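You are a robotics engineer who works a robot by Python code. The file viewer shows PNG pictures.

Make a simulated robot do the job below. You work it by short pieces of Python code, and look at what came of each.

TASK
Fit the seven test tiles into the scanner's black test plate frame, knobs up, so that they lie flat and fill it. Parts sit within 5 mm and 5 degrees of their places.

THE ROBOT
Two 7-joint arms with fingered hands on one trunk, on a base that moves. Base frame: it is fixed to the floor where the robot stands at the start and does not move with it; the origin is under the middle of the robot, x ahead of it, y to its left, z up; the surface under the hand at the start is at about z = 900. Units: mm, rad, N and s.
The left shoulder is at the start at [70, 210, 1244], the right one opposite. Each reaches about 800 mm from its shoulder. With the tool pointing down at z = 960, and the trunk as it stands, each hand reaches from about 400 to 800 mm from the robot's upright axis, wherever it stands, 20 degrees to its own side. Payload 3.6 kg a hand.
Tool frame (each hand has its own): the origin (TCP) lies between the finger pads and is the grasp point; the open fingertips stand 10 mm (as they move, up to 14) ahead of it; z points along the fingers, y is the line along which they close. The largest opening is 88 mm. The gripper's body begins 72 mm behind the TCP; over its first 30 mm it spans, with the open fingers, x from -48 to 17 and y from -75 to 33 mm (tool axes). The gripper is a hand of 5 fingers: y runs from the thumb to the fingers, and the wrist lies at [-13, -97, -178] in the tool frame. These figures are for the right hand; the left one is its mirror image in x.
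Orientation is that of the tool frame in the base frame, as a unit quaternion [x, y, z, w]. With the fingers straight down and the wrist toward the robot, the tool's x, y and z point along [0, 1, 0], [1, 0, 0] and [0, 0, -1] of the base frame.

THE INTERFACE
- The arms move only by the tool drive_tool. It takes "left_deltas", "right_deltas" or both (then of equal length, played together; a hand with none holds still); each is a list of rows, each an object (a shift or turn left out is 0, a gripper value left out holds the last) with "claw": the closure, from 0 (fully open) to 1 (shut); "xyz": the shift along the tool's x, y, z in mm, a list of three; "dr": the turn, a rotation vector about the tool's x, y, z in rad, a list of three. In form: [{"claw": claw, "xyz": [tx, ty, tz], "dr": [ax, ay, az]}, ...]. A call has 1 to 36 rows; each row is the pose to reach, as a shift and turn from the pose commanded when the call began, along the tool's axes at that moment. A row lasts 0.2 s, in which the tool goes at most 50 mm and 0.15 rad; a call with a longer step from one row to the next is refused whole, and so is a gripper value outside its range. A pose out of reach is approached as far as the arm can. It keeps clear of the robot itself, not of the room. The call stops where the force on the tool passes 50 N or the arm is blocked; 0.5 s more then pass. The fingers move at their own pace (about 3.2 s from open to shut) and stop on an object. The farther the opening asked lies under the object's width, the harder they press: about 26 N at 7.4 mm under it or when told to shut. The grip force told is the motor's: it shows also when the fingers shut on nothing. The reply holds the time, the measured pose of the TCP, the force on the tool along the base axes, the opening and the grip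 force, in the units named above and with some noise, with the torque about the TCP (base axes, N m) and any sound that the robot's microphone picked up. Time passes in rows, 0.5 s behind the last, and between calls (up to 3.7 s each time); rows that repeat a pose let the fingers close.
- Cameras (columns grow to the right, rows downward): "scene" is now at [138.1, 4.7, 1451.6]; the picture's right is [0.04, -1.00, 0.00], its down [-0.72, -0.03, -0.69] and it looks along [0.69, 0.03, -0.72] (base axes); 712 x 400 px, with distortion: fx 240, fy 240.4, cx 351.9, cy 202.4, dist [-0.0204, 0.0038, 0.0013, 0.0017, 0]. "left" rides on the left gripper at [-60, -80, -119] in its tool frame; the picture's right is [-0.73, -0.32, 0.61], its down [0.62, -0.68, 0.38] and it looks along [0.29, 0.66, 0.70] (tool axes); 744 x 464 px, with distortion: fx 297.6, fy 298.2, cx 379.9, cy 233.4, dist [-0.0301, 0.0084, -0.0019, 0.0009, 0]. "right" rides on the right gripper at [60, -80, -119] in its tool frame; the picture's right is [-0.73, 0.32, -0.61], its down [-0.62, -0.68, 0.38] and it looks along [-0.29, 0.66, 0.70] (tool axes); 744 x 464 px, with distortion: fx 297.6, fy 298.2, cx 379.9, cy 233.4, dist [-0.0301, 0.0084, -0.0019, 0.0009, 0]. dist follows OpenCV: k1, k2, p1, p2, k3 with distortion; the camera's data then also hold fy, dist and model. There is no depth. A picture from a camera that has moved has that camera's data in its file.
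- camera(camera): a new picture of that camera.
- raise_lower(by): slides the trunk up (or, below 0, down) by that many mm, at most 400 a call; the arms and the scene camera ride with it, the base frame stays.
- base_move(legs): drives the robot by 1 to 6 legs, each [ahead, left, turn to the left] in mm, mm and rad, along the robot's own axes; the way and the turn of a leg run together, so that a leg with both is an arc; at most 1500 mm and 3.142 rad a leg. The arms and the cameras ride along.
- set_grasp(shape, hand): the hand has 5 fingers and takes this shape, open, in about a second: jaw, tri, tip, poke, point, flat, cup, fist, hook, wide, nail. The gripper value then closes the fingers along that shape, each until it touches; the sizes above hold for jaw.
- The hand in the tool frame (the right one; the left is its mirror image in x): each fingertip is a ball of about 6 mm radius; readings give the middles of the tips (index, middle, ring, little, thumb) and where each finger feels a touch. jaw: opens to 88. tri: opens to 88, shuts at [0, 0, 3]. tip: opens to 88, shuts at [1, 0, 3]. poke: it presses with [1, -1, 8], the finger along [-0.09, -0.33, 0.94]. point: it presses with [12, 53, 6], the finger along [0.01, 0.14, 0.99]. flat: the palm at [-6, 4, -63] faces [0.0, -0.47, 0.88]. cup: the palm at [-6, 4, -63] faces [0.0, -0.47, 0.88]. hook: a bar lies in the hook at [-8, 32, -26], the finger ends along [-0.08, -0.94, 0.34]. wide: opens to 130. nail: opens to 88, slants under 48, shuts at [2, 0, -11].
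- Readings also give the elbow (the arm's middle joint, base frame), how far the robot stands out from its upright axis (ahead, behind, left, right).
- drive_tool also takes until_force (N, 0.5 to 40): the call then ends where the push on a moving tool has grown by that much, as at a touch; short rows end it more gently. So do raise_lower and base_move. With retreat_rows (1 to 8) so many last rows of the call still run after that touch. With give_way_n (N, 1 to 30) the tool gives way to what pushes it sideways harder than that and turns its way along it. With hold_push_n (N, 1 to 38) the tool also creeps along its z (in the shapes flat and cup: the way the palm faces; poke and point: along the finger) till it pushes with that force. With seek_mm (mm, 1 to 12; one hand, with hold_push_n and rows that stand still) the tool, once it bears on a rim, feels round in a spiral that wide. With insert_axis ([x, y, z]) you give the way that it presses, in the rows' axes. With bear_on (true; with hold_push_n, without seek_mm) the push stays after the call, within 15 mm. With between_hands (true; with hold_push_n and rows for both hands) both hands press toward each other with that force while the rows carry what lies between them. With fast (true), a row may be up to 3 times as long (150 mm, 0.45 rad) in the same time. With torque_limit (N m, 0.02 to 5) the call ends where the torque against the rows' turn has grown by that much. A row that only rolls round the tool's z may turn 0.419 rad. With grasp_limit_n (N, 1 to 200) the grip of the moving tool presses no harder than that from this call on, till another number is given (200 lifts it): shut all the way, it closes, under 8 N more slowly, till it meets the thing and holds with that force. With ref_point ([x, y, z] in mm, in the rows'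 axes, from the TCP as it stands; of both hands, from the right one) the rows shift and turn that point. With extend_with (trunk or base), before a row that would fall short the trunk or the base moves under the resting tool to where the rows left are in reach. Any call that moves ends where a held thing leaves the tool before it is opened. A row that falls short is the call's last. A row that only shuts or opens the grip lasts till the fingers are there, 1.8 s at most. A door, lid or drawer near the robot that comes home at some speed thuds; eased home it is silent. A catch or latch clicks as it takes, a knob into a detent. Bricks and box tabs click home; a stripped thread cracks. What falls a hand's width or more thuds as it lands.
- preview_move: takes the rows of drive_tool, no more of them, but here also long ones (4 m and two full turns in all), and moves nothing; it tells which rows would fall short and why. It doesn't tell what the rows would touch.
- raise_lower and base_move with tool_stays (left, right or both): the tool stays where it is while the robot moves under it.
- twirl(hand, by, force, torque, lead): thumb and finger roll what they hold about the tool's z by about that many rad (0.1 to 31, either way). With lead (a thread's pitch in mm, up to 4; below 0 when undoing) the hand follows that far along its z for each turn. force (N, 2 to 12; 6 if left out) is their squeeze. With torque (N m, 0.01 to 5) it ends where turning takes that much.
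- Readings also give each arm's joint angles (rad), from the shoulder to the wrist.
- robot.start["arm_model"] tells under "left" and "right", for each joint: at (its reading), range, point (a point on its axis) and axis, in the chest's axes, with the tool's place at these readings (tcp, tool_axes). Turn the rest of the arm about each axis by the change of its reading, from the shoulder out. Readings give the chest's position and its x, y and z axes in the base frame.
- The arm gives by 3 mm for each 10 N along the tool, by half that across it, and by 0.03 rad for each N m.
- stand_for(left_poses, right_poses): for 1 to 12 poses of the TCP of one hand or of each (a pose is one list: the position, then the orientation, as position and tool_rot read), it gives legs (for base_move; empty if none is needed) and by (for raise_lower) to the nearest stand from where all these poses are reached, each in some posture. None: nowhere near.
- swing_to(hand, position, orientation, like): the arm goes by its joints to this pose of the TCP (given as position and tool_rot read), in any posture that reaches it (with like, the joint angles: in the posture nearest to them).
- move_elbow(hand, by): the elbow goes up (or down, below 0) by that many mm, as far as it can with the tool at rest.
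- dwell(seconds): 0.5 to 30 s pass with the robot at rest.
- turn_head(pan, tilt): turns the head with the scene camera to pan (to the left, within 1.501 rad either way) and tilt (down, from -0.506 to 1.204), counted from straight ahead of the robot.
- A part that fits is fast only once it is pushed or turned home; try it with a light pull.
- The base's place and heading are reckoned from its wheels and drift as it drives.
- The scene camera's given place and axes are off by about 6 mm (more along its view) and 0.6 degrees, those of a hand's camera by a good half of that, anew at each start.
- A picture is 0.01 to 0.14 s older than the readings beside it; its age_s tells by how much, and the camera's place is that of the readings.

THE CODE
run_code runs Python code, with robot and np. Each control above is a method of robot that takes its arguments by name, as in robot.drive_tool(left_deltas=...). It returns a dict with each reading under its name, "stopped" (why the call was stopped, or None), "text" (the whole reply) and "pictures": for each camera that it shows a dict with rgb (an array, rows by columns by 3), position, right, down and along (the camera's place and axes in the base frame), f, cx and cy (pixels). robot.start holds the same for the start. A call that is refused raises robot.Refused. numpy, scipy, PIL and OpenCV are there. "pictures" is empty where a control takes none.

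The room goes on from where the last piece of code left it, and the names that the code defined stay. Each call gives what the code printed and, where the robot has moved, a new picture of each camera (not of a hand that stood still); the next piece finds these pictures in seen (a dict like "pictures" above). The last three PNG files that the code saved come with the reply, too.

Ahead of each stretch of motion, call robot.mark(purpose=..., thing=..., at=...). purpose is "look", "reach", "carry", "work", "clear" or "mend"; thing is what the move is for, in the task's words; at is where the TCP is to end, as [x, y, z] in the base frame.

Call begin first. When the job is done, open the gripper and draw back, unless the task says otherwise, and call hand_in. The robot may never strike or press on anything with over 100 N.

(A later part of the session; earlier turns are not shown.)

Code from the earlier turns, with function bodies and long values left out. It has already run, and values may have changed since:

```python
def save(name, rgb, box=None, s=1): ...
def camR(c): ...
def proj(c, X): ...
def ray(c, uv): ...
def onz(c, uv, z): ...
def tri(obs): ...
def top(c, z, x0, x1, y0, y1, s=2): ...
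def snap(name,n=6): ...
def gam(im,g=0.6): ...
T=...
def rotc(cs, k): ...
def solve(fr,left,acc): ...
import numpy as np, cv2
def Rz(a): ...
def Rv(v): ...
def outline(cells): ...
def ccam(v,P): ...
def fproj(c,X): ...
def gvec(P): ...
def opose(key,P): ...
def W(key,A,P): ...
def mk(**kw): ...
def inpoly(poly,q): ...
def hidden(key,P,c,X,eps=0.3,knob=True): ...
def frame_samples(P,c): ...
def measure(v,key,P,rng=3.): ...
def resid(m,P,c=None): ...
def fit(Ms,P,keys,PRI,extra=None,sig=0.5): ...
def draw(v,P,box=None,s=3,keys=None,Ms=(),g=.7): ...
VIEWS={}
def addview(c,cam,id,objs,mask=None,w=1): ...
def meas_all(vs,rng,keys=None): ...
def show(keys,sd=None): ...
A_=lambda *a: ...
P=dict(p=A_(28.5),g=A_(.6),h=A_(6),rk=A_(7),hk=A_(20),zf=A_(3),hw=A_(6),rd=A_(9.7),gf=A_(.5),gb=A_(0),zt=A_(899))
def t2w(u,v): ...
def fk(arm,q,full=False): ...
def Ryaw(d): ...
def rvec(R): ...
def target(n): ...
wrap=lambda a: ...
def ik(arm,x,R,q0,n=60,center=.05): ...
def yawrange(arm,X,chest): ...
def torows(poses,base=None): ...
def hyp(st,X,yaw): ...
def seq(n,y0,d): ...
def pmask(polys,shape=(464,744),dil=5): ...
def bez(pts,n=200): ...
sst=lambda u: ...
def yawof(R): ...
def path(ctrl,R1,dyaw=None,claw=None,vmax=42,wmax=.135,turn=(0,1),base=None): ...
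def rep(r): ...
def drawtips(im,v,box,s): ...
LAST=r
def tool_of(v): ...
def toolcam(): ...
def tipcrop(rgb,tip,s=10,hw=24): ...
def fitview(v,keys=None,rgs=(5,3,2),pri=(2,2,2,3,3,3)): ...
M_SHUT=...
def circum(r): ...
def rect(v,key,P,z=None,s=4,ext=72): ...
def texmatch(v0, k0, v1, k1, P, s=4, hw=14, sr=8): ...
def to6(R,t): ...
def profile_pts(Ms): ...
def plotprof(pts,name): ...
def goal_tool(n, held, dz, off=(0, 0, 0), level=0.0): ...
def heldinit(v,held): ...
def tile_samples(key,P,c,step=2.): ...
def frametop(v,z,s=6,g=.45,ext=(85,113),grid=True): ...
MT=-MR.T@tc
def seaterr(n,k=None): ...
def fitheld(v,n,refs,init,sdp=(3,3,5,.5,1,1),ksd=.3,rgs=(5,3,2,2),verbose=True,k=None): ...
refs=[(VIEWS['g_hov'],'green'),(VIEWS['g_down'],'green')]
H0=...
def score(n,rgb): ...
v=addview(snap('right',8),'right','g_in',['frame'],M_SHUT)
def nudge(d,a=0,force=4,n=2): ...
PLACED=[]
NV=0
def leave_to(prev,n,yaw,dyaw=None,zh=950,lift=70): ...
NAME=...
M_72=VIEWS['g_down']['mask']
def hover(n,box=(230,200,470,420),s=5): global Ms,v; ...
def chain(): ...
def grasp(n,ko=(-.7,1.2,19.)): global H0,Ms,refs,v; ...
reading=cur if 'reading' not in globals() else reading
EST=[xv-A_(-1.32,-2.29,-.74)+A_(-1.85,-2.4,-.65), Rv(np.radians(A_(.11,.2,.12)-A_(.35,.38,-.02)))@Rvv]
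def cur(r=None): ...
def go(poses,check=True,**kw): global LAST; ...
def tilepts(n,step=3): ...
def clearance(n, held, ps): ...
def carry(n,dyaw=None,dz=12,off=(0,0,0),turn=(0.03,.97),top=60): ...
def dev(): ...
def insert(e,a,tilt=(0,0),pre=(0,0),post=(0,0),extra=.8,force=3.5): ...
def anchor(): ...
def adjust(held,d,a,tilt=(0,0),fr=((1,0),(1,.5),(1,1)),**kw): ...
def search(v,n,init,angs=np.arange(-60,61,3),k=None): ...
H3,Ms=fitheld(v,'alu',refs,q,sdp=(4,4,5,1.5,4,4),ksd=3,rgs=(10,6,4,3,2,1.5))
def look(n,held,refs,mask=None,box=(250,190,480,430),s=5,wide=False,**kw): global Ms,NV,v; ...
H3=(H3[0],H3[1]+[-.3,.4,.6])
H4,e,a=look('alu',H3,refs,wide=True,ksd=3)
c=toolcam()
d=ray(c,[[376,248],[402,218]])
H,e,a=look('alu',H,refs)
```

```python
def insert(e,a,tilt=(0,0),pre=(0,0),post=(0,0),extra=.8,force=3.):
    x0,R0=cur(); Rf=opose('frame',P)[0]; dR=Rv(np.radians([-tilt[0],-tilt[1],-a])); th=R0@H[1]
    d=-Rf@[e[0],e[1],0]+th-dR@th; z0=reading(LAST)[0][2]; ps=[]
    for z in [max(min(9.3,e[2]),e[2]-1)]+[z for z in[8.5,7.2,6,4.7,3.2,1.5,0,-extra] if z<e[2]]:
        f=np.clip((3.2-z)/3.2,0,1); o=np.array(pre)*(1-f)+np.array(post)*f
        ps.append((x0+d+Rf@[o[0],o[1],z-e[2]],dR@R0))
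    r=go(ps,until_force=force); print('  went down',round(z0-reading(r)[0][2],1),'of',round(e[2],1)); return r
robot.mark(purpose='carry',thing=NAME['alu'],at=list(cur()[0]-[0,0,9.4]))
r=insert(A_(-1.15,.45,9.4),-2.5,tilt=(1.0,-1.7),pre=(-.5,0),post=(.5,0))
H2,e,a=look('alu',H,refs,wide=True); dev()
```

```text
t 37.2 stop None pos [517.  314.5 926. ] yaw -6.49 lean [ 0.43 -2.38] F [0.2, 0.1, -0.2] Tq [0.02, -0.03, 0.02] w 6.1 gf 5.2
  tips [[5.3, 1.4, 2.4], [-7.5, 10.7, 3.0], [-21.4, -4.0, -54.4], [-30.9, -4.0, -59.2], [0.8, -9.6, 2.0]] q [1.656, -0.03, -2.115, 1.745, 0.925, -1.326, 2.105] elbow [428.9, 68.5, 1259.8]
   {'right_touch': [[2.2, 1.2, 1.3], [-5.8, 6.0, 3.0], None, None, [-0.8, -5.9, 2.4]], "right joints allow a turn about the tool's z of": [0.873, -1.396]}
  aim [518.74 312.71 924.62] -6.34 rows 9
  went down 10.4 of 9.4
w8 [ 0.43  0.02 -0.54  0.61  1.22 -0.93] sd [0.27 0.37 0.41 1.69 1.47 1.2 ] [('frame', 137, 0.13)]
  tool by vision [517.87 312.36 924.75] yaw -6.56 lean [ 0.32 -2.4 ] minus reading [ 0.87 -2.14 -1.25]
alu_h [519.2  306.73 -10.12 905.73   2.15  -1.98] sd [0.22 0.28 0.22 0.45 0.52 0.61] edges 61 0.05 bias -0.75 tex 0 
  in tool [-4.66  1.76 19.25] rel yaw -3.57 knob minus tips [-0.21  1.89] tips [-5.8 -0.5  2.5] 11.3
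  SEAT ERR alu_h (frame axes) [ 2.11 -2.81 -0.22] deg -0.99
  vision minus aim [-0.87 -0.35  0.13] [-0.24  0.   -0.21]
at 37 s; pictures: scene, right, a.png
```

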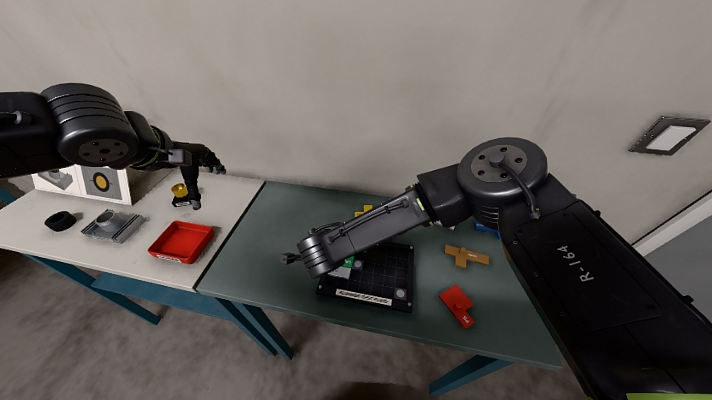

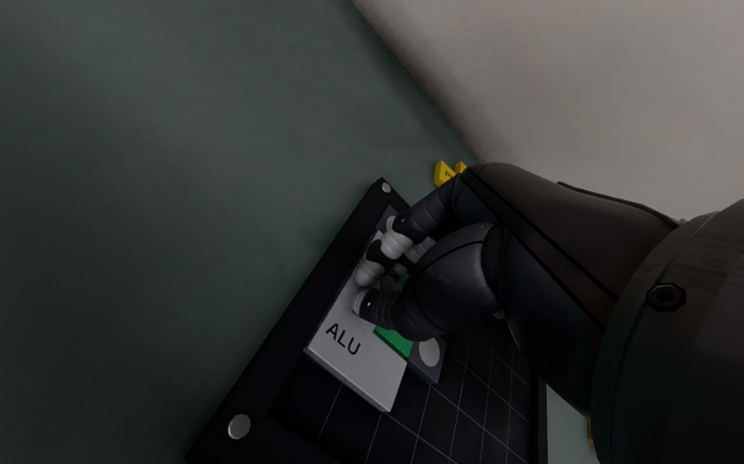

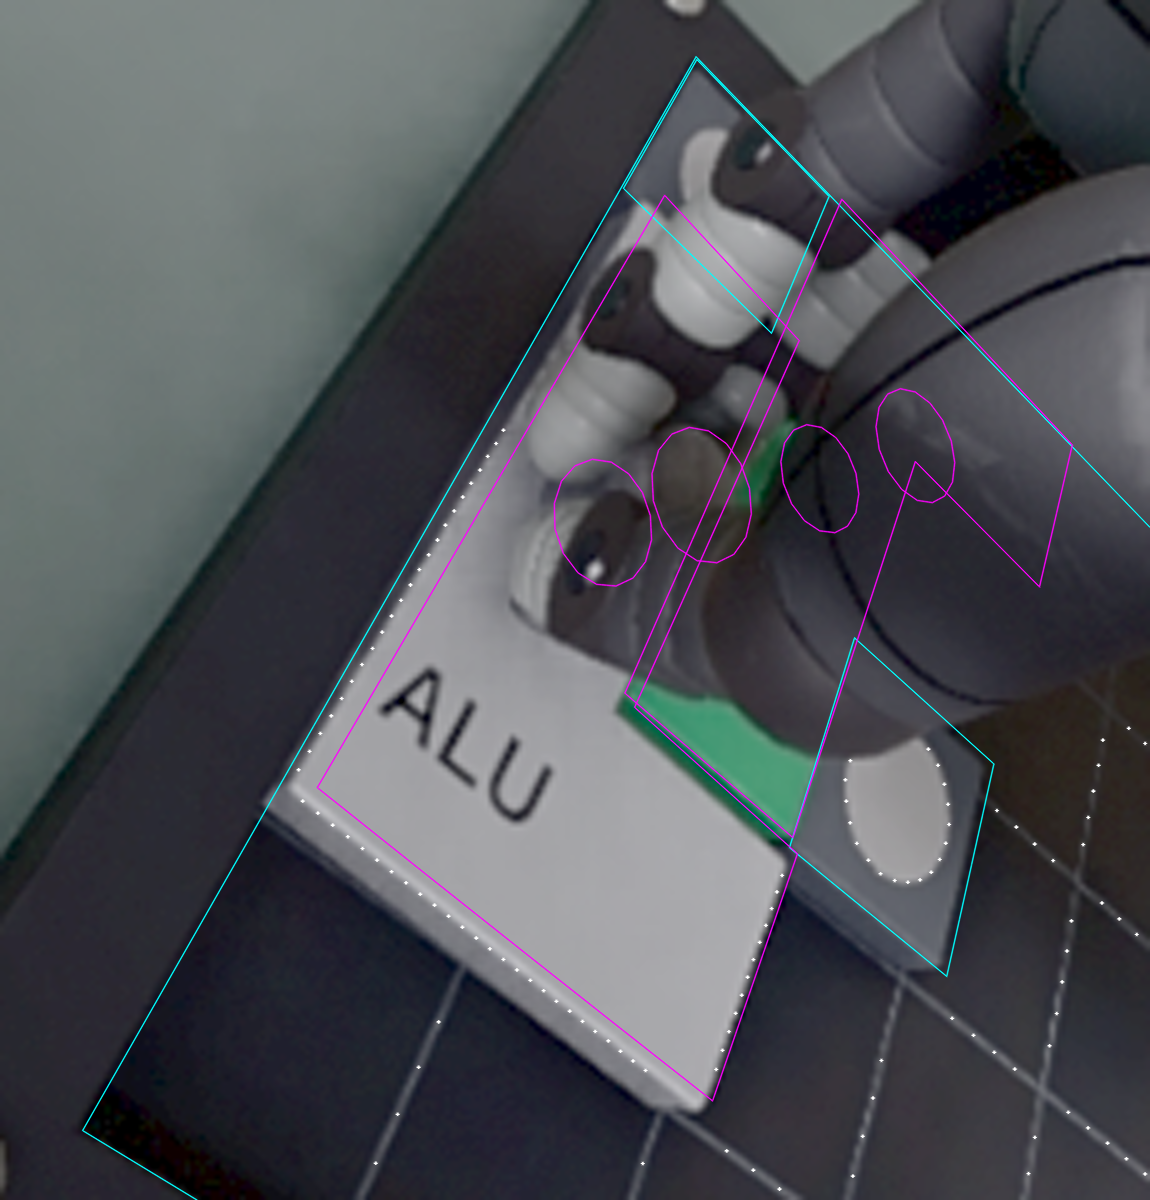

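```python
def seated(n,held,refs,vv=None,box=(250,190,480,430),s=5):
    global Ms
    vv=vv or v; k=n+'_in'; q=heldinit(vv,held); print('from the hand:',end=''); P[k]=q; seaterr(n,k)
    q[3]=P['zt'][0]+P['zf'][0]; q[4:]=0
    h,Ms=fitheld(vv,n,refs,q,sdp=(2,2,3,1.,1.,1.),ksd=5,rgs=(3,2,1.5),k=k); e,a=seaterr(n,k)
    save('a.png',draw(vv,P,box,s,Ms=Ms,g=.5)); P[n+'_h']=P[k].copy(); return e,a
e,a=seated('alu',H,refs)
```

```text
from the hand:  SEAT ERR alu_in (frame axes) [ 0.46 -0.48 -0.56] deg -0.3
alu_in [517.11 309.11 -11.05 905.81  -0.09  -0.12] sd [0.28 0.56 0.47 0.77 0.54 0.68] edges 12 0.05 bias 0.09 tex 6 0.06
  in tool [-2.53 -0.58 19.06] rel yaw -4.49 knob minus tips [2.64 0.01] tips [-5.8 -0.5  2.5] 11.3
  SEAT ERR alu_in (frame axes) [-0.33 -0.78 -0.14] deg -1.92
at 37 s; pictures: a.png
```

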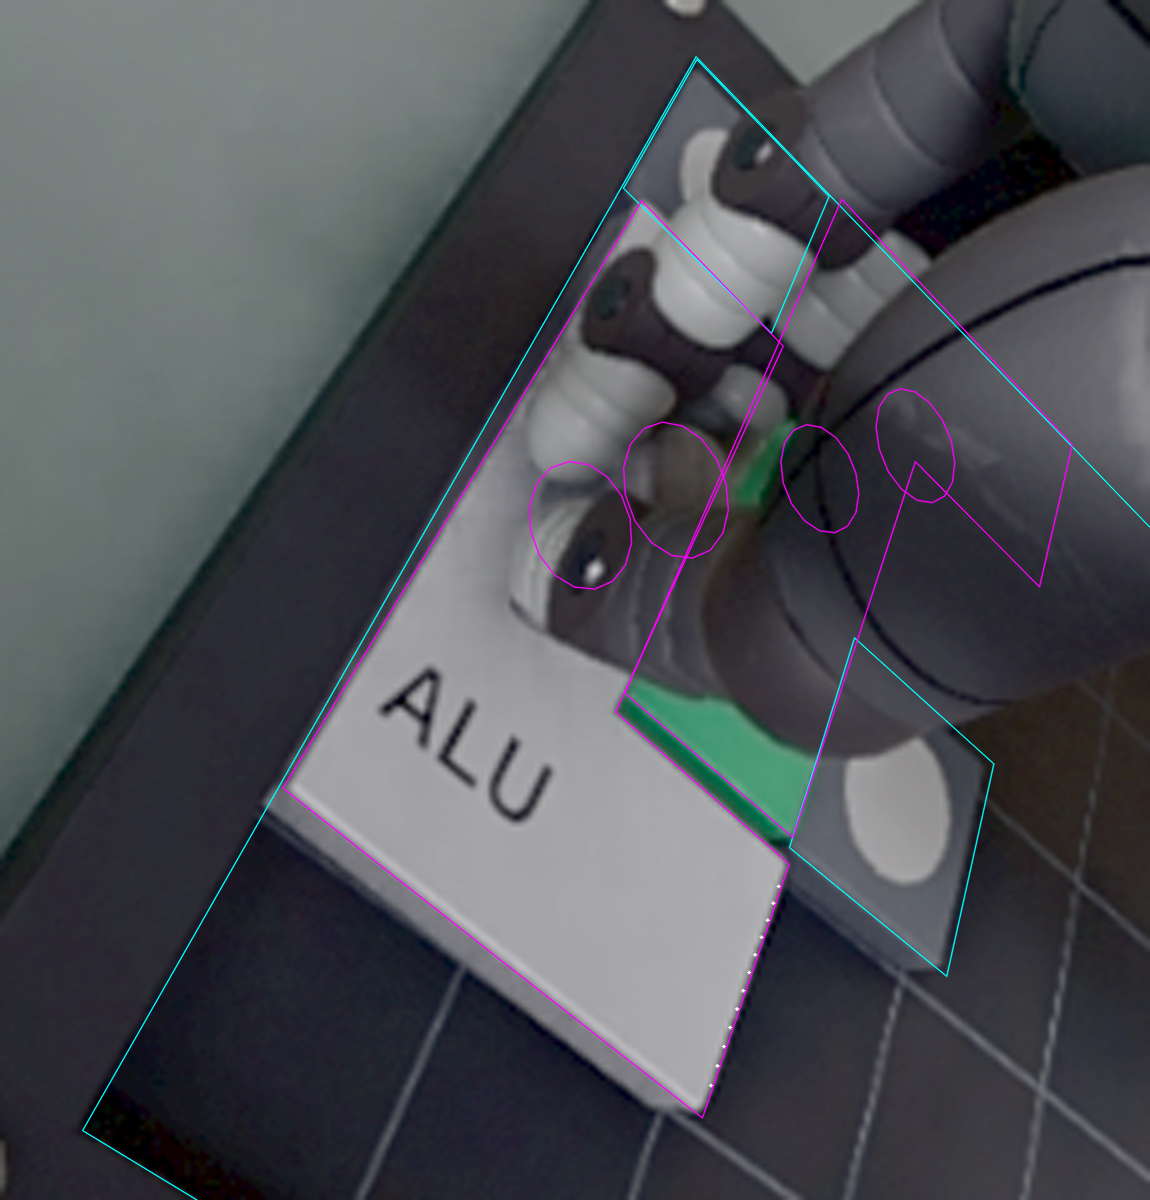

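```python
robot.mark(purpose='work',thing=NAME['alu'],at=list(cur()[0]+[1.3,.4,0]))
r=adjust(H,(1.3,.6,0),2.0,fr=((1,.5),(1,1)),until_force=3)
def check(n,held,refs,**kw):
    global NV,v
    NV+=1
    v=addview(snap('right',8),'right','w%d'%NV,['frame']+[q+'_in' for q in PLACED],M_SHUT); v['r']=LAST
    P[n+'_h']=heldinit(v,held); v['objs'].append(n+'_h'); fitview(v,['frame'],rgs=(6,3,2)); dev()
    return seated(n,held,refs,**kw)
e,a=check('alu',H,refs)
```

```text
t 38.0 stop None pos [518.3 314.6 926.1] yaw -4.54 lean [ 0.32 -2.04] F [-0.6, -0.6, -0.3] Tq [-0.02, -0.02, 0.01] w 6.1 gf 5.2
  tips [[5.3, 1.4, 2.4], [-8.0, 9.0, 3.3], [-21.4, -4.0, -54.4], [-30.9, -4.0, -59.2], [0.2, -10.0, 1.9]] q [1.66, -0.017, -2.119, 1.754, 0.909, -1.302, 2.084] elbow [431.1, 69.5, 1261.4]
   {'right_touch': [[2.0, 1.1, 2.1], [-6.3, 6.4, 2.6], None, None, [-0.8, -5.2, 2.0]], "right joints allow a turn about the tool's z of": [0.873, -1.222]}
  aim [520.02 313.09 924.62] -4.34 rows 2
w9 [0.02 0.21 0.51 0.43 2.55 1.34] sd [0.27 0.36 0.39 1.67 1.47 1.19] [('frame', 136, 0.13)]
  tool by vision [518.79 312.88 924.77] yaw -4.71 lean [ 0.36 -1.99] minus reading [ 0.49 -1.72 -1.33]
  vision minus aim [-1.22 -0.21  0.15] [ 0.17  0.02 -0.37]
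from the hand:  SEAT ERR alu_in (frame axes) [ 1.35  0.33 -0.56] deg 1.54
alu_in [517.78 309.74 -10.74 905.92   0.12   0.05] sd [0.29 0.54 0.47 0.77 0.54 0.69] edges 12 0.05 bias 0.07 tex 6 0.07
  in tool [-2.57 -0.92 18.94] rel yaw -6.03 knob minus tips [1.68 0.15] tips [-4.8 -0.9  2.5] 10.4
  SEAT ERR alu_in (frame axes) [ 0.23 -0.06 -0.03] deg -1.61
at 38 s; pictures: scene, a.png
```

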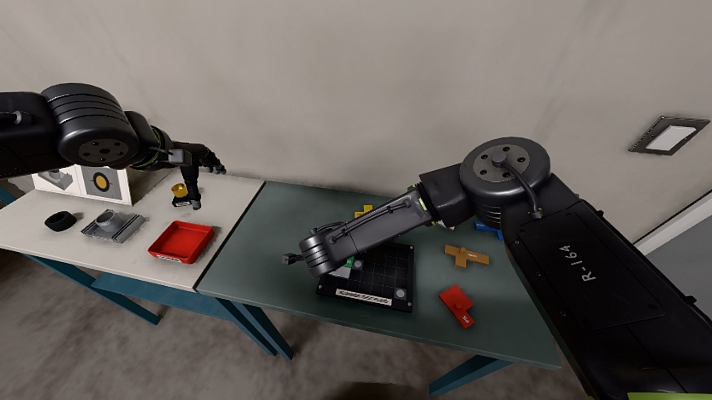

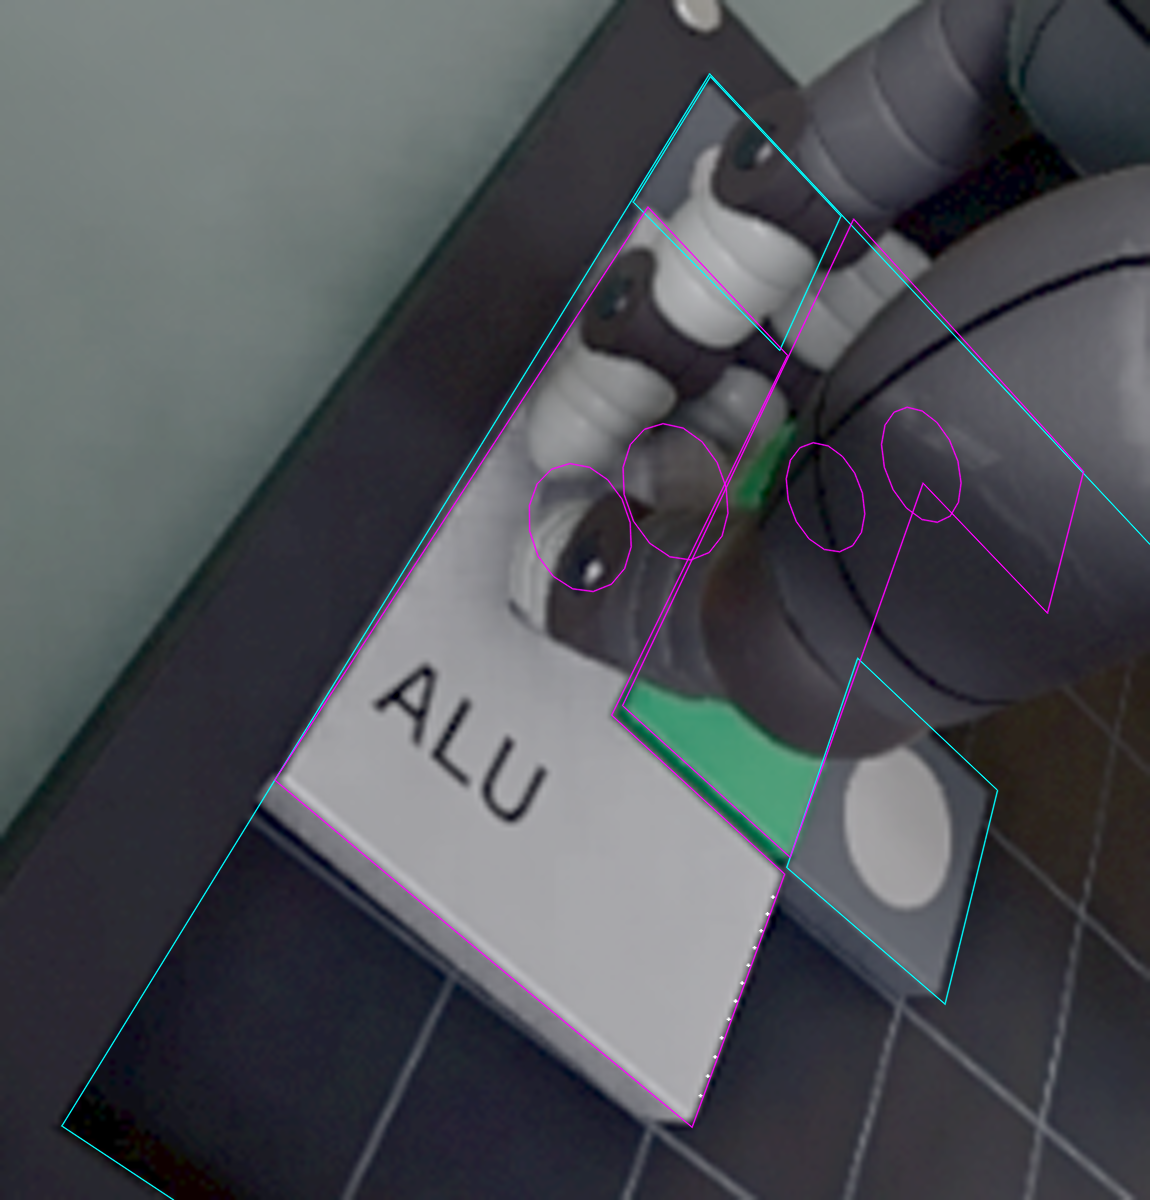

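```python
EST[0]=EST[0]+[-.7,0,0]
r=leave_to('alu','yellow',15)
hover('yellow'); dev()
```

```text
t 39.7 stop None pos [518.8 314.4 925.8] yaw -4.62 lean [ 0.41 -1.96] F [-0.3, 0.1, -0.6] Tq [0.02, -0.01, -0.03] w 24.6 gf 0.1
  tips [[6.8, 18.6, 2.7], [-8.4, 18.0, 3.3], [-20.9, -6.8, -46.8], [-30.3, -5.5, -54.5], [-0.5, -19.3, 2.1]] q [1.658, -0.016, -2.119, 1.752, 0.908, -1.3, 2.082] elbow [434.5, 62.7, 1257.8]
   {'left_mean force': [-0.02, -0.03, 0.3], 'right_mean force': [-0.25, 0.0, -0.24], "right joints allow a turn about the tool's z of": [0.873, -1.222]}
  aim [519.32 313.09 924.62] -4.34 rows 1
t 42.1 stop None pos [680.5 226.5 949.7] yaw 14.79 lean [-0.16 -0.02] F [-1.6, -0.6, -0.5] Tq [0.02, 0.05, 0.03] w 24.6 gf 0.1
  tips [[6.8, 18.6, 2.7], [-8.4, 18.0, 3.3], [-20.9, -6.8, -46.8], [-30.1, -6.4, -52.0], [-0.5, -19.3, 2.1]] q [1.658, 0.272, -2.084, 1.377, 1.089, -0.737, 1.199] elbow [426.9, -24.4, 1252.8]
   {"right joints allow a turn about the tool's z of": [1.396, -0.349]}
  aim [680.44 225.7  950.  ] 15.0 rows 9
yellow_hov [ 2.46 -0.34 -0.78  1.06 -2.83 -2.13] sd [0.3  0.31 0.15 1.52 1.63 1.2 ] [('yellow', 104, 0.23), ('white', 5, 0.13), ('frame', 11, 0.15)]
  tool by vision [679.86 224.67 948.81] yaw 14.79 lean [-0.47  0.01] minus reading [-0.64 -1.83 -0.89]
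yellow [680.37 225.7    2.  ] change [-0.08  0.   -0.08]
  vision minus aim [-0.58 -1.03 -1.19] [ 0.01  0.47 -0.21]
at 42 s; pictures: scene, right, a.png
```

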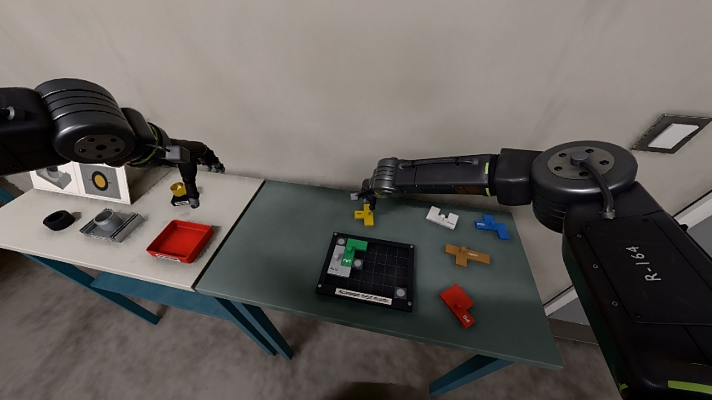

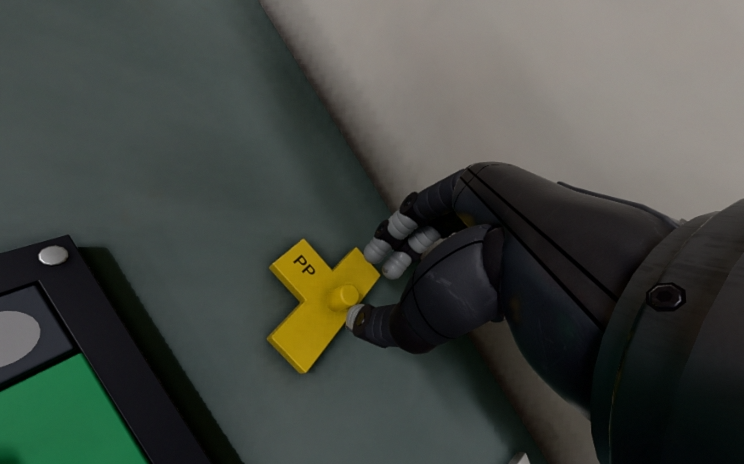

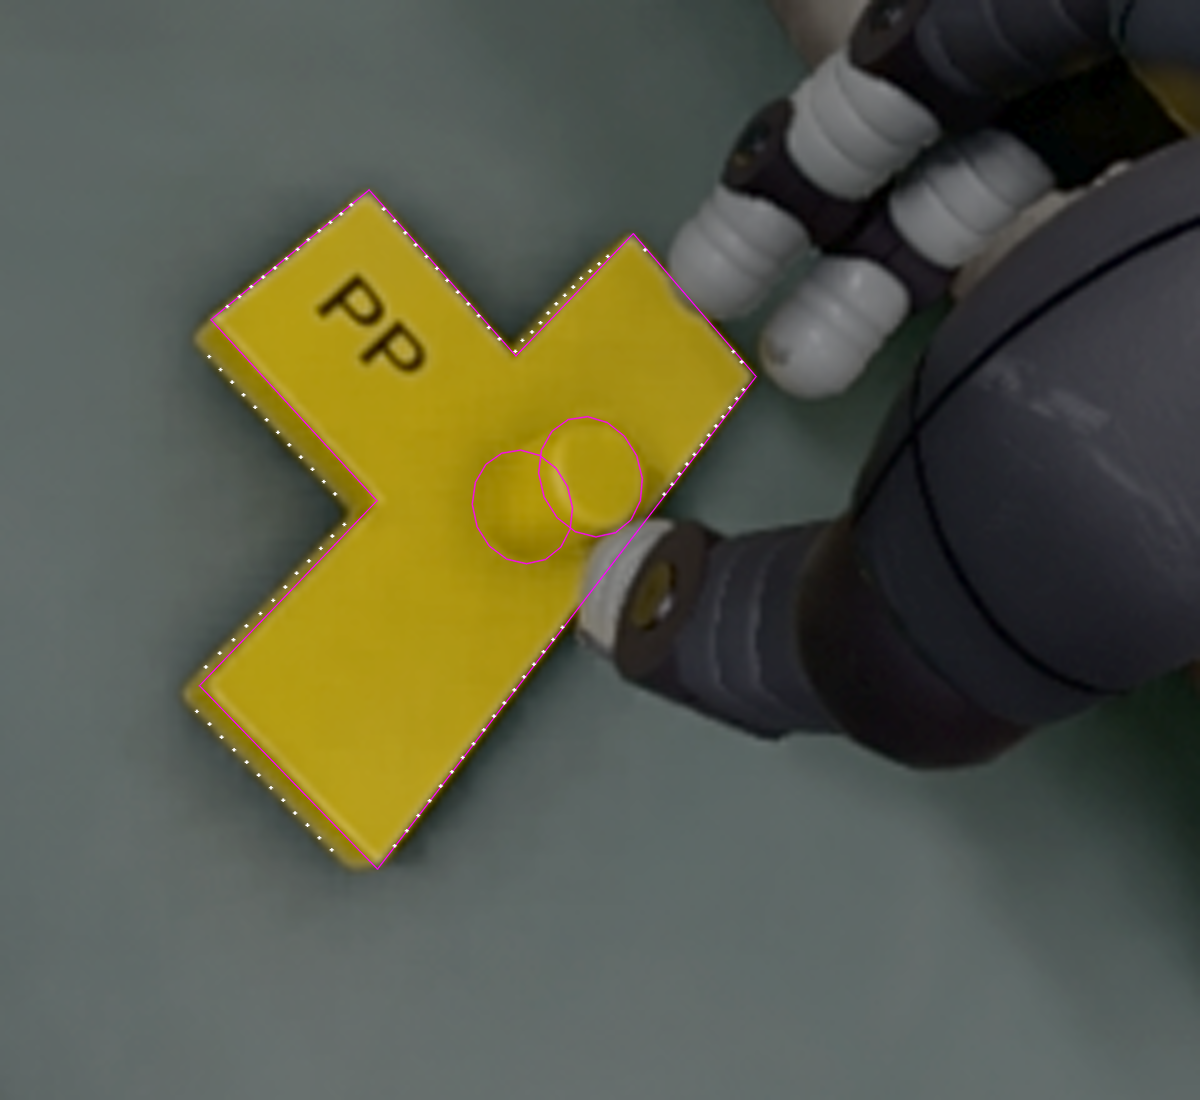

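```python
def blend(w=(.4,.4,.7),wr=.5):
    d,o=dev(); EST[0]=EST[0]+d*w; EST[1]=Rv(np.radians(o)*wr)@EST[1]; return d*(1-np.array(w)),o*(1-wr)
def shut(n):
    global v,Ms,H0,refs
    hv=VIEWS[n+'_hov']; dn=VIEWS[n+'_down']; x,R=tool_of(dn)
    go([(*cur(),1.0),(*cur(),1.0)],check=False)
    v=addview(snap('right',8),'right',n+'_grip',hv['objs'],M_SHUT); v['r']=LAST
    v['position']=dn['position']; v['R0']=dn['R0']; P['v_'+v['id']]=P['v_'+dn['id']].copy()
    refs=[(hv,n),(dn,n)]; i6=search(v,n,to6(*opose(n,P)),np.arange(-20,21,2),k=n+'_g')
    H0,Ms=fitheld(v,n,refs,i6,ksd=1.5,rgs=(8,5,3,2,1.5),k=n+'_g')
    save('a.png',draw(v,P,(230,200,470,420),5,Ms=Ms))
def grasp(n,ko=(.6,.6,19.)):
    global v,Ms
    hv=v; blend(); x0,R0=cur(); R1=Ryaw(yawof(R0)); X=opose(n,P)[1]-R1@ko
    robot.mark(purpose='reach',thing=NAME[n],at=list(X))
    D=x0[2]-X[2]
    r=go([(X+[0,0,z],R1,.76) for z in [D-4,D-11,D-18,5,1.5,0]],until_force=5)
    if r['stopped']: return
    v=addview(snap('right',8),'right',n+'_down',hv['objs'],M_72|M_SHUT); v['r']=LAST
    Ms=fitview(v,[q for q in T if q not in PLACED]+['frame'],rgs=(6,3,2,1.5)); dev(); x,R=tool_of(v); k=R.T@(opose(n,P)[1]-x); print('knob base in tool',np.round(k,2))
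    if np.hypot(*(k-ko)[:2])>2 or abs(k[2]-19)>1.6:
        save('a.png',draw(v,P,(230,200,470,420),5,Ms=Ms)); return
    shut(n)
grasp('yellow')
```

```text
vision minus aim [-0.58 -1.03 -1.19] [ 0.01  0.47 -0.21]
t 44.0 stop None pos [680.4 227.  921.1] yaw 14.7 lean [-0.16 -0.02] F [-0.2, 0.5, 0.3] Tq [0.02, -0.01, -0.01] w 21.6 gf 0.1
  tips [[6.7, 15.8, 2.7], [-7.4, 16.2, 2.9], [-20.9, -6.8, -46.8], [-30.5, -6.8, -52.0], [0.0, -16.5, 1.5]] q [1.592, 0.255, -2.089, 1.328, 1.03, -0.709, 1.223] elbow [426.4, -18.3, 1235.5]
   {"right joints allow a turn about the tool's z of": [1.396, -0.349]}
  aim [679.94 224.97 918.43] 14.9 rows 6
yellow_down [ 1.24 -0.49 -0.64 -0.61 -2.09 -2.78] sd [0.42 0.35 0.15 2.06 2.63 1.88] [('yellow', 68, 0.27), ('frame', 4, 0.16)]
  tool by vision [680.45 224.87 919.48] yaw 14.71 lean [-0.3  -0.09] minus reading [ 0.05 -2.13 -1.62]
  vision minus aim [ 0.51 -0.09  1.05] [-0.09  0.3  -0.18]
knob base in tool [ 0.83  0.24 20.05]
t 45.5 stop None pos [679.2 225.4 921.1] yaw 14.7 lean [-0.16 -0.02] F [0.3, -0.2, 0.1] Tq [-0.01, -0.04, -0.02] w 5.5 gf 3.7
  tips [[8.0, 7.1, 4.1], [-6.4, 9.0, 3.4], [-21.2, -6.1, -50.4], [-29.5, -6.8, -55.1], [-1.1, -10.5, 1.7]] q [1.592, 0.257, -2.089, 1.333, 1.026, -0.71, 1.227] elbow [427.3, -17.4, 1233.4]
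   {'left_mean force': [-0.04, 0.0, -0.17], 'right_mean force': [-0.15, 0.13, 0.19], 'right_touch': [[4.0, 4.0, 4.2], [-4.4, 5.7, 2.5], None, None, [-0.5, -6.2, 2.6]], "right joints allow a turn about the tool's z of": [1.396, -0.349]}
  aim [679.94 224.97 918.43] 14.9 rows 2
yellow_g [680.38 224.43   2.71 899.36  -0.4    0.36] sd [0.15 0.07 0.19 0.24 0.42 0.39] edges 75 0.15 bias 0.22 tex 8 0.05
  in tool [-0.41 -0.06 20.12] rel yaw -12.01 knob minus tips [-0.09 -0.23] tips [-0.2  0.2  3.1] 10.7
at 46 s; pictures: scene, right, a.png
```

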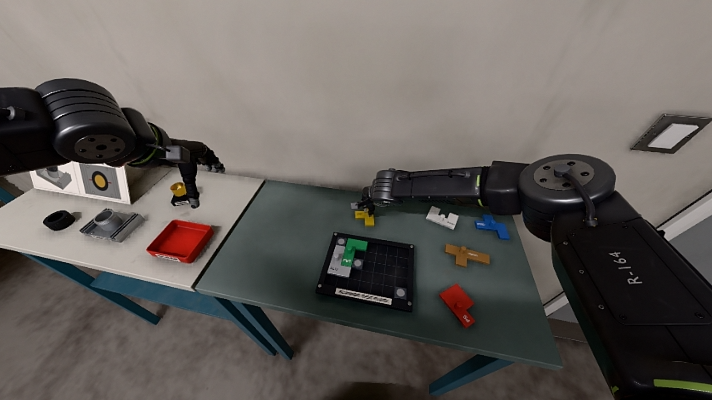

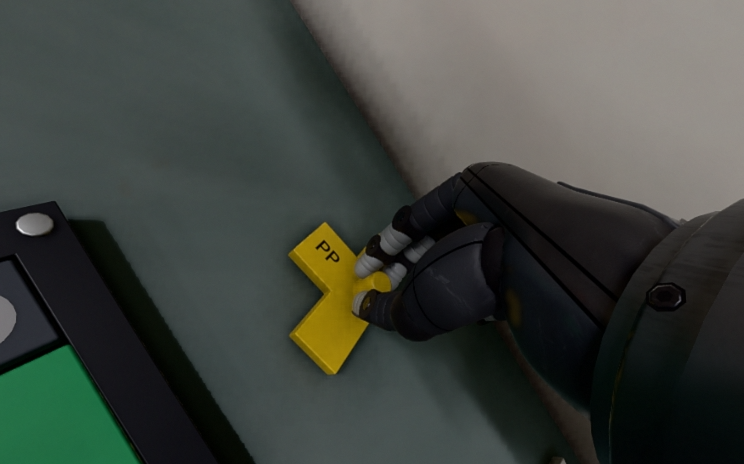

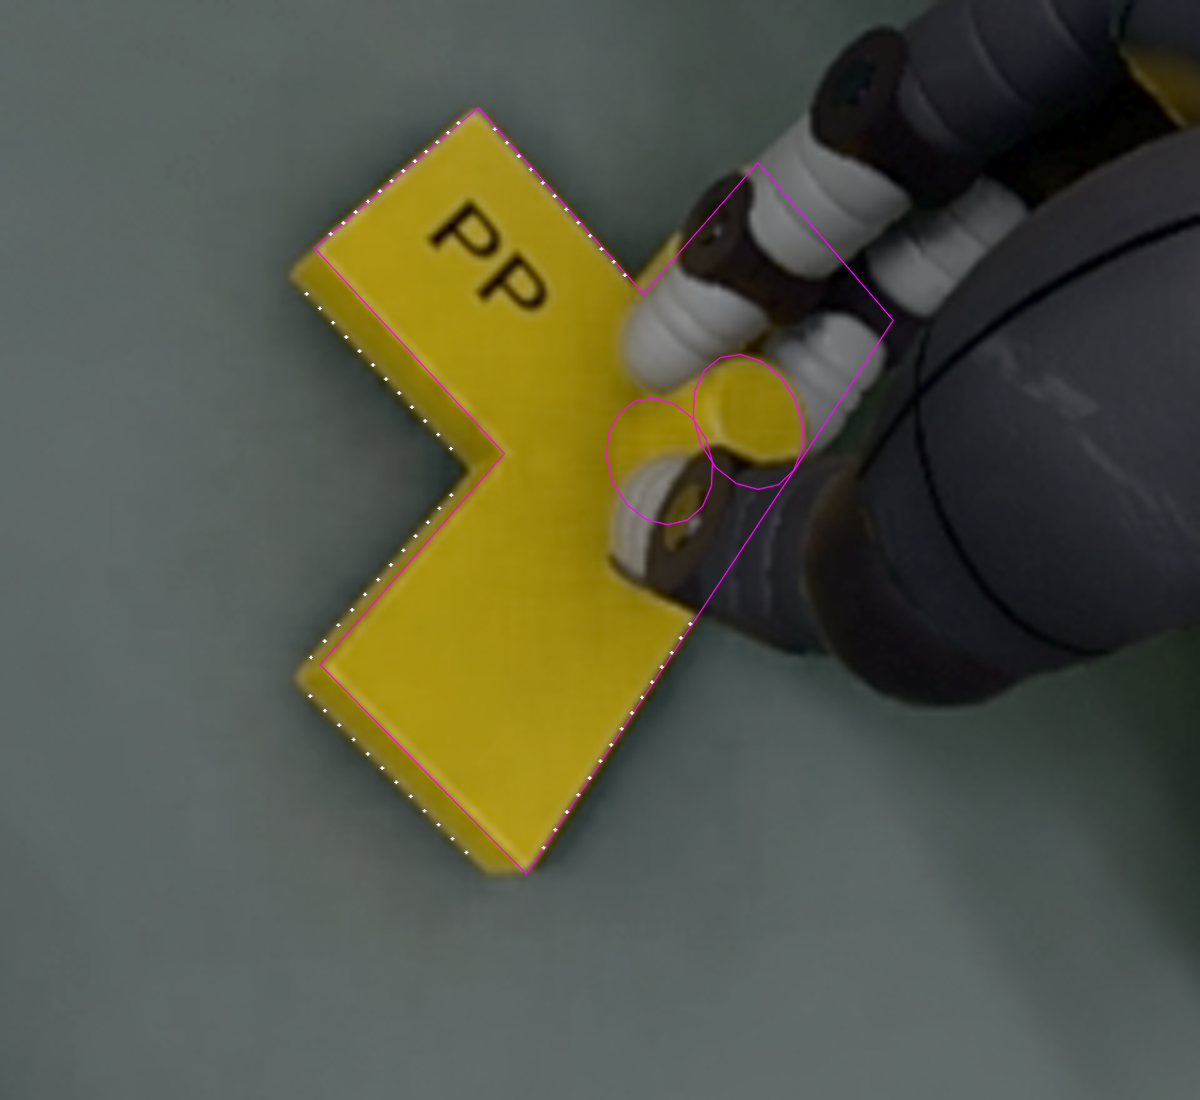

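```python
EST[0]=EST[0]+[.2,0,.5]
r=carry('yellow',off=(0,-1,0))
H,e,a=look('yellow',H0,refs,wide=True,ksd=1.5); dev()
```

```text
goal [531.8 221.9 938.1] 2.9 clearance ((np.float64(8.1), 'green'), np.float64(48.4)) rows 14
t 49.0 stop None pos [531.6 224.  939.2] yaw 2.92 lean [0.32 0.01] F [0.8, 0.1, -0.2] Tq [-0.01, 0.03, 0.0] w 6.3 gf 4.6
  tips [[8.8, 5.7, 3.4], [-8.2, 9.5, 3.3], [-20.3, -5.8, -51.0], [-30.3, -5.7, -57.6], [-1.1, -10.5, 1.7]] q [1.686, 0.363, -2.117, 2.004, 0.735, -1.183, 1.904] elbow [420.8, -50.2, 1259.7]
   {'right_touch': [[5.1, 4.4, 3.8], [-5.6, 5.9, 3.0], None, None, [0.6, -6.0, 1.7]], "right joints allow a turn about the tool's z of": [1.92, -1.047]}
  aim [531.76 221.88 938.07] 2.88 rows 14
w10 [ 1.56  0.9  -1.06 -1.19  0.75  0.3 ] sd [0.25 0.22 0.11 1.25 1.44 0.68] [('frame', 148, 0.1)]
  tool by vision [531.66 222.09 937.7 ] yaw 2.97 lean [ 0.24 -0.01] minus reading [ 0.06 -1.91 -1.5 ]
yellow_h [531.14 220.64  -9.81 917.91  -3.85   1.38] sd [0.16 0.07 0.16 0.27 0.44 0.39] edges 75 0.17 bias 0.36 tex 8 0.05
  in tool [-1.42 -0.68 19.79] rel yaw -12.78 knob minus tips [ 0.94 -0.86] tips [-1.2  0.7  2.8] 11.2
  SEAT ERR yellow_h (frame axes) [-0.45 -1.91 11.95] deg -0.68
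  vision minus aim [-0.1   0.22 -0.37] [-0.01 -0.24  0.09]
at 49 s; pictures: scene, right, a.png
```

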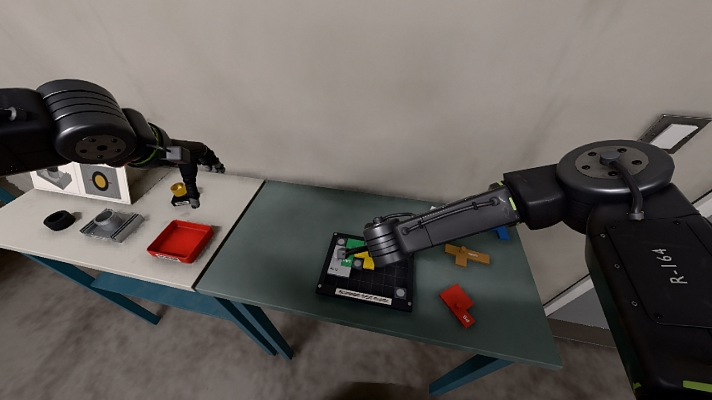

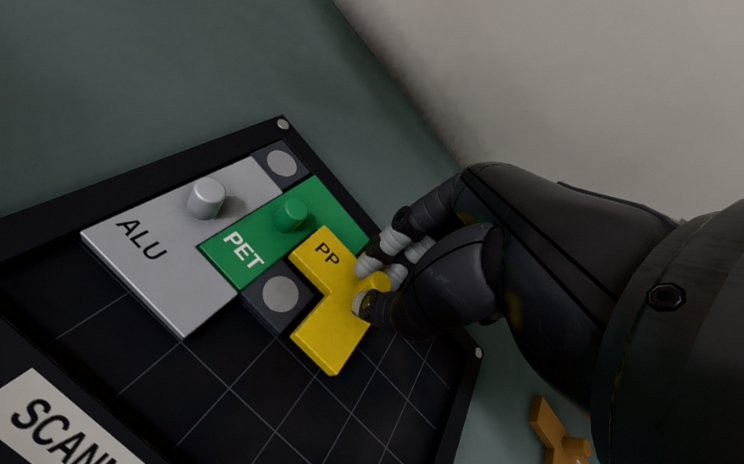

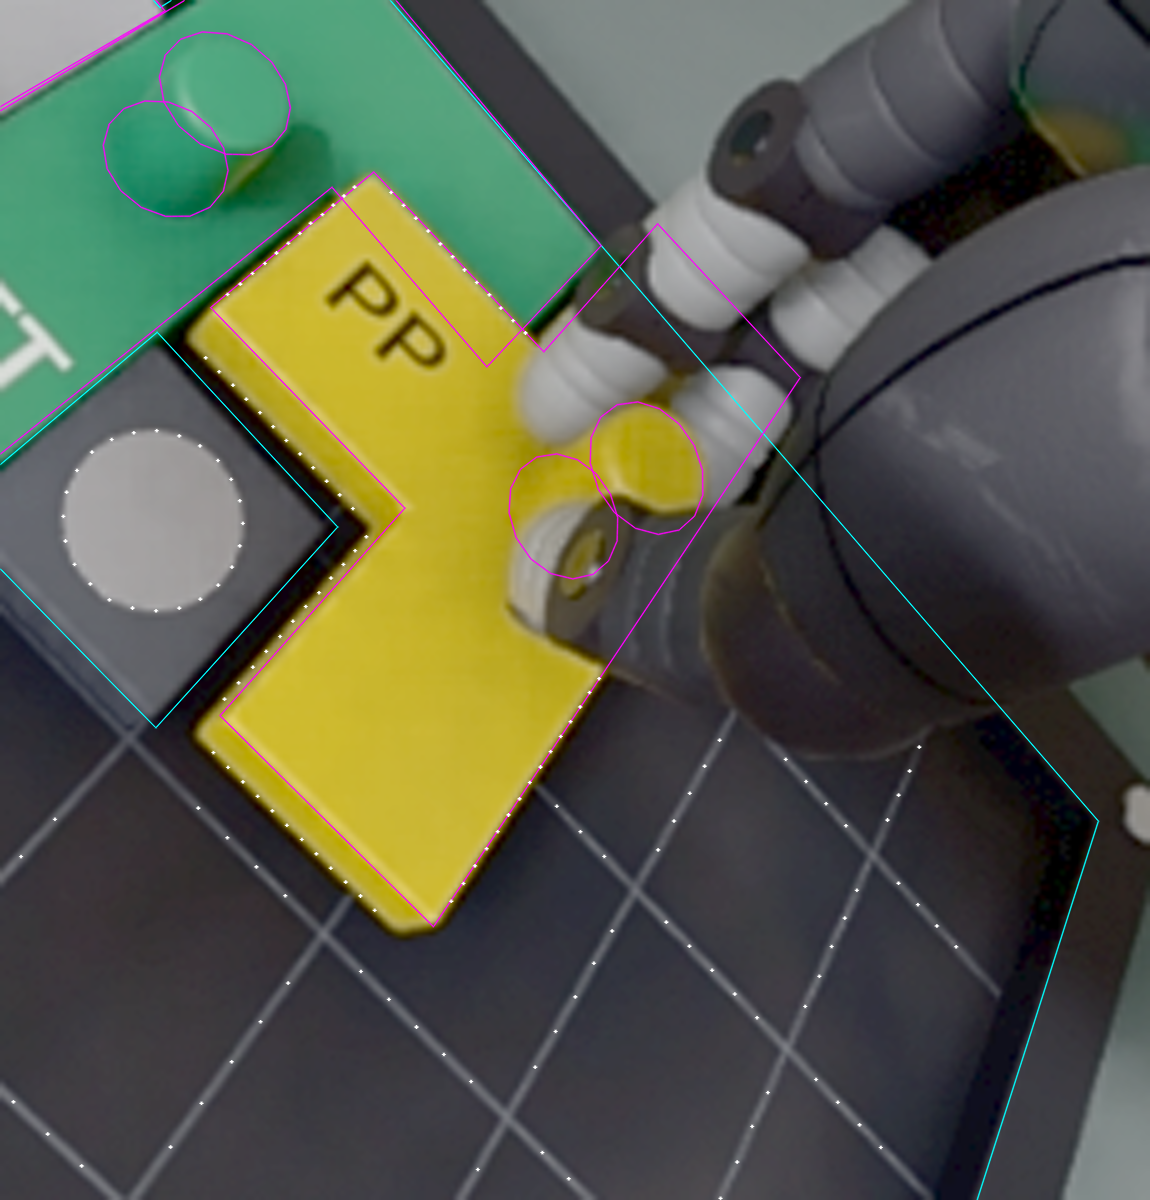

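```python
r=insert(A_(-.4,-2.0,12.1),-.7,tilt=(-2.8,1.0),pre=(-.35,-1.6),post=(.4,.9))
e,a=check('yellow',H,refs)
```

```text
t 51.2 stop None pos [531.7 225.  927.6] yaw 3.49 lean [1.05 2.63] F [-0.5, 0.0, 0.2] Tq [0.02, 0.01, 0.0] w 4.2 gf 3.5
  tips [[8.8, 5.7, 3.4], [-7.8, 8.7, 2.3], [-20.3, -5.8, -51.0], [-30.3, -5.7, -57.6], [0.5, -11.0, 3.7]] q [1.642, 0.386, -2.122, 2.0, 0.651, -1.154, 1.936] elbow [417.5, -56.6, 1248.0]
   {'right_touch': [[6.2, 4.4, 4.6], [-4.6, 4.8, 3.6], None, None, [-0.5, -6.0, 3.1]], "right joints allow a turn about the tool's z of": [1.92, -1.222]}
  aim [532.66 223.65 925.22] 3.58 rows 9
  went down 11.6 of 12.1
w11 [ 0.48  0.57 -0.22  0.32  1.5  -0.26] sd [0.22 0.19 0.09 1.16 1.34 0.63] [('frame', 141, 0.11)]
  tool by vision [532.43 223.15 925.75] yaw 3.45 lean [1.04 2.49] minus reading [ 0.73 -1.85 -1.85]
  vision minus aim [-0.23 -0.5   0.53] [-0.31 -0.05 -0.13]
from the hand:  SEAT ERR yellow_in (frame axes) [ 0.29  0.15 -0.05] deg -0.2
yellow_in [531.83 223.13  -8.36 905.77  -0.05   0.06] sd [0.53 0.18 0.41 0.57 0.71 0.88] edges 16 0.03 bias 0.03 tex 8 0.03
  in tool [-0.83 -1.01 19.95] rel yaw -11.81 knob minus tips [ 0.69 -0.7 ] tips [-0.8  0.1  3.1] 11.1
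  SEAT ERR yellow_in (frame axes) [-0.15  0.66 -0.19] deg 0.77
at 51 s; pictures: scene, right, a.png
```

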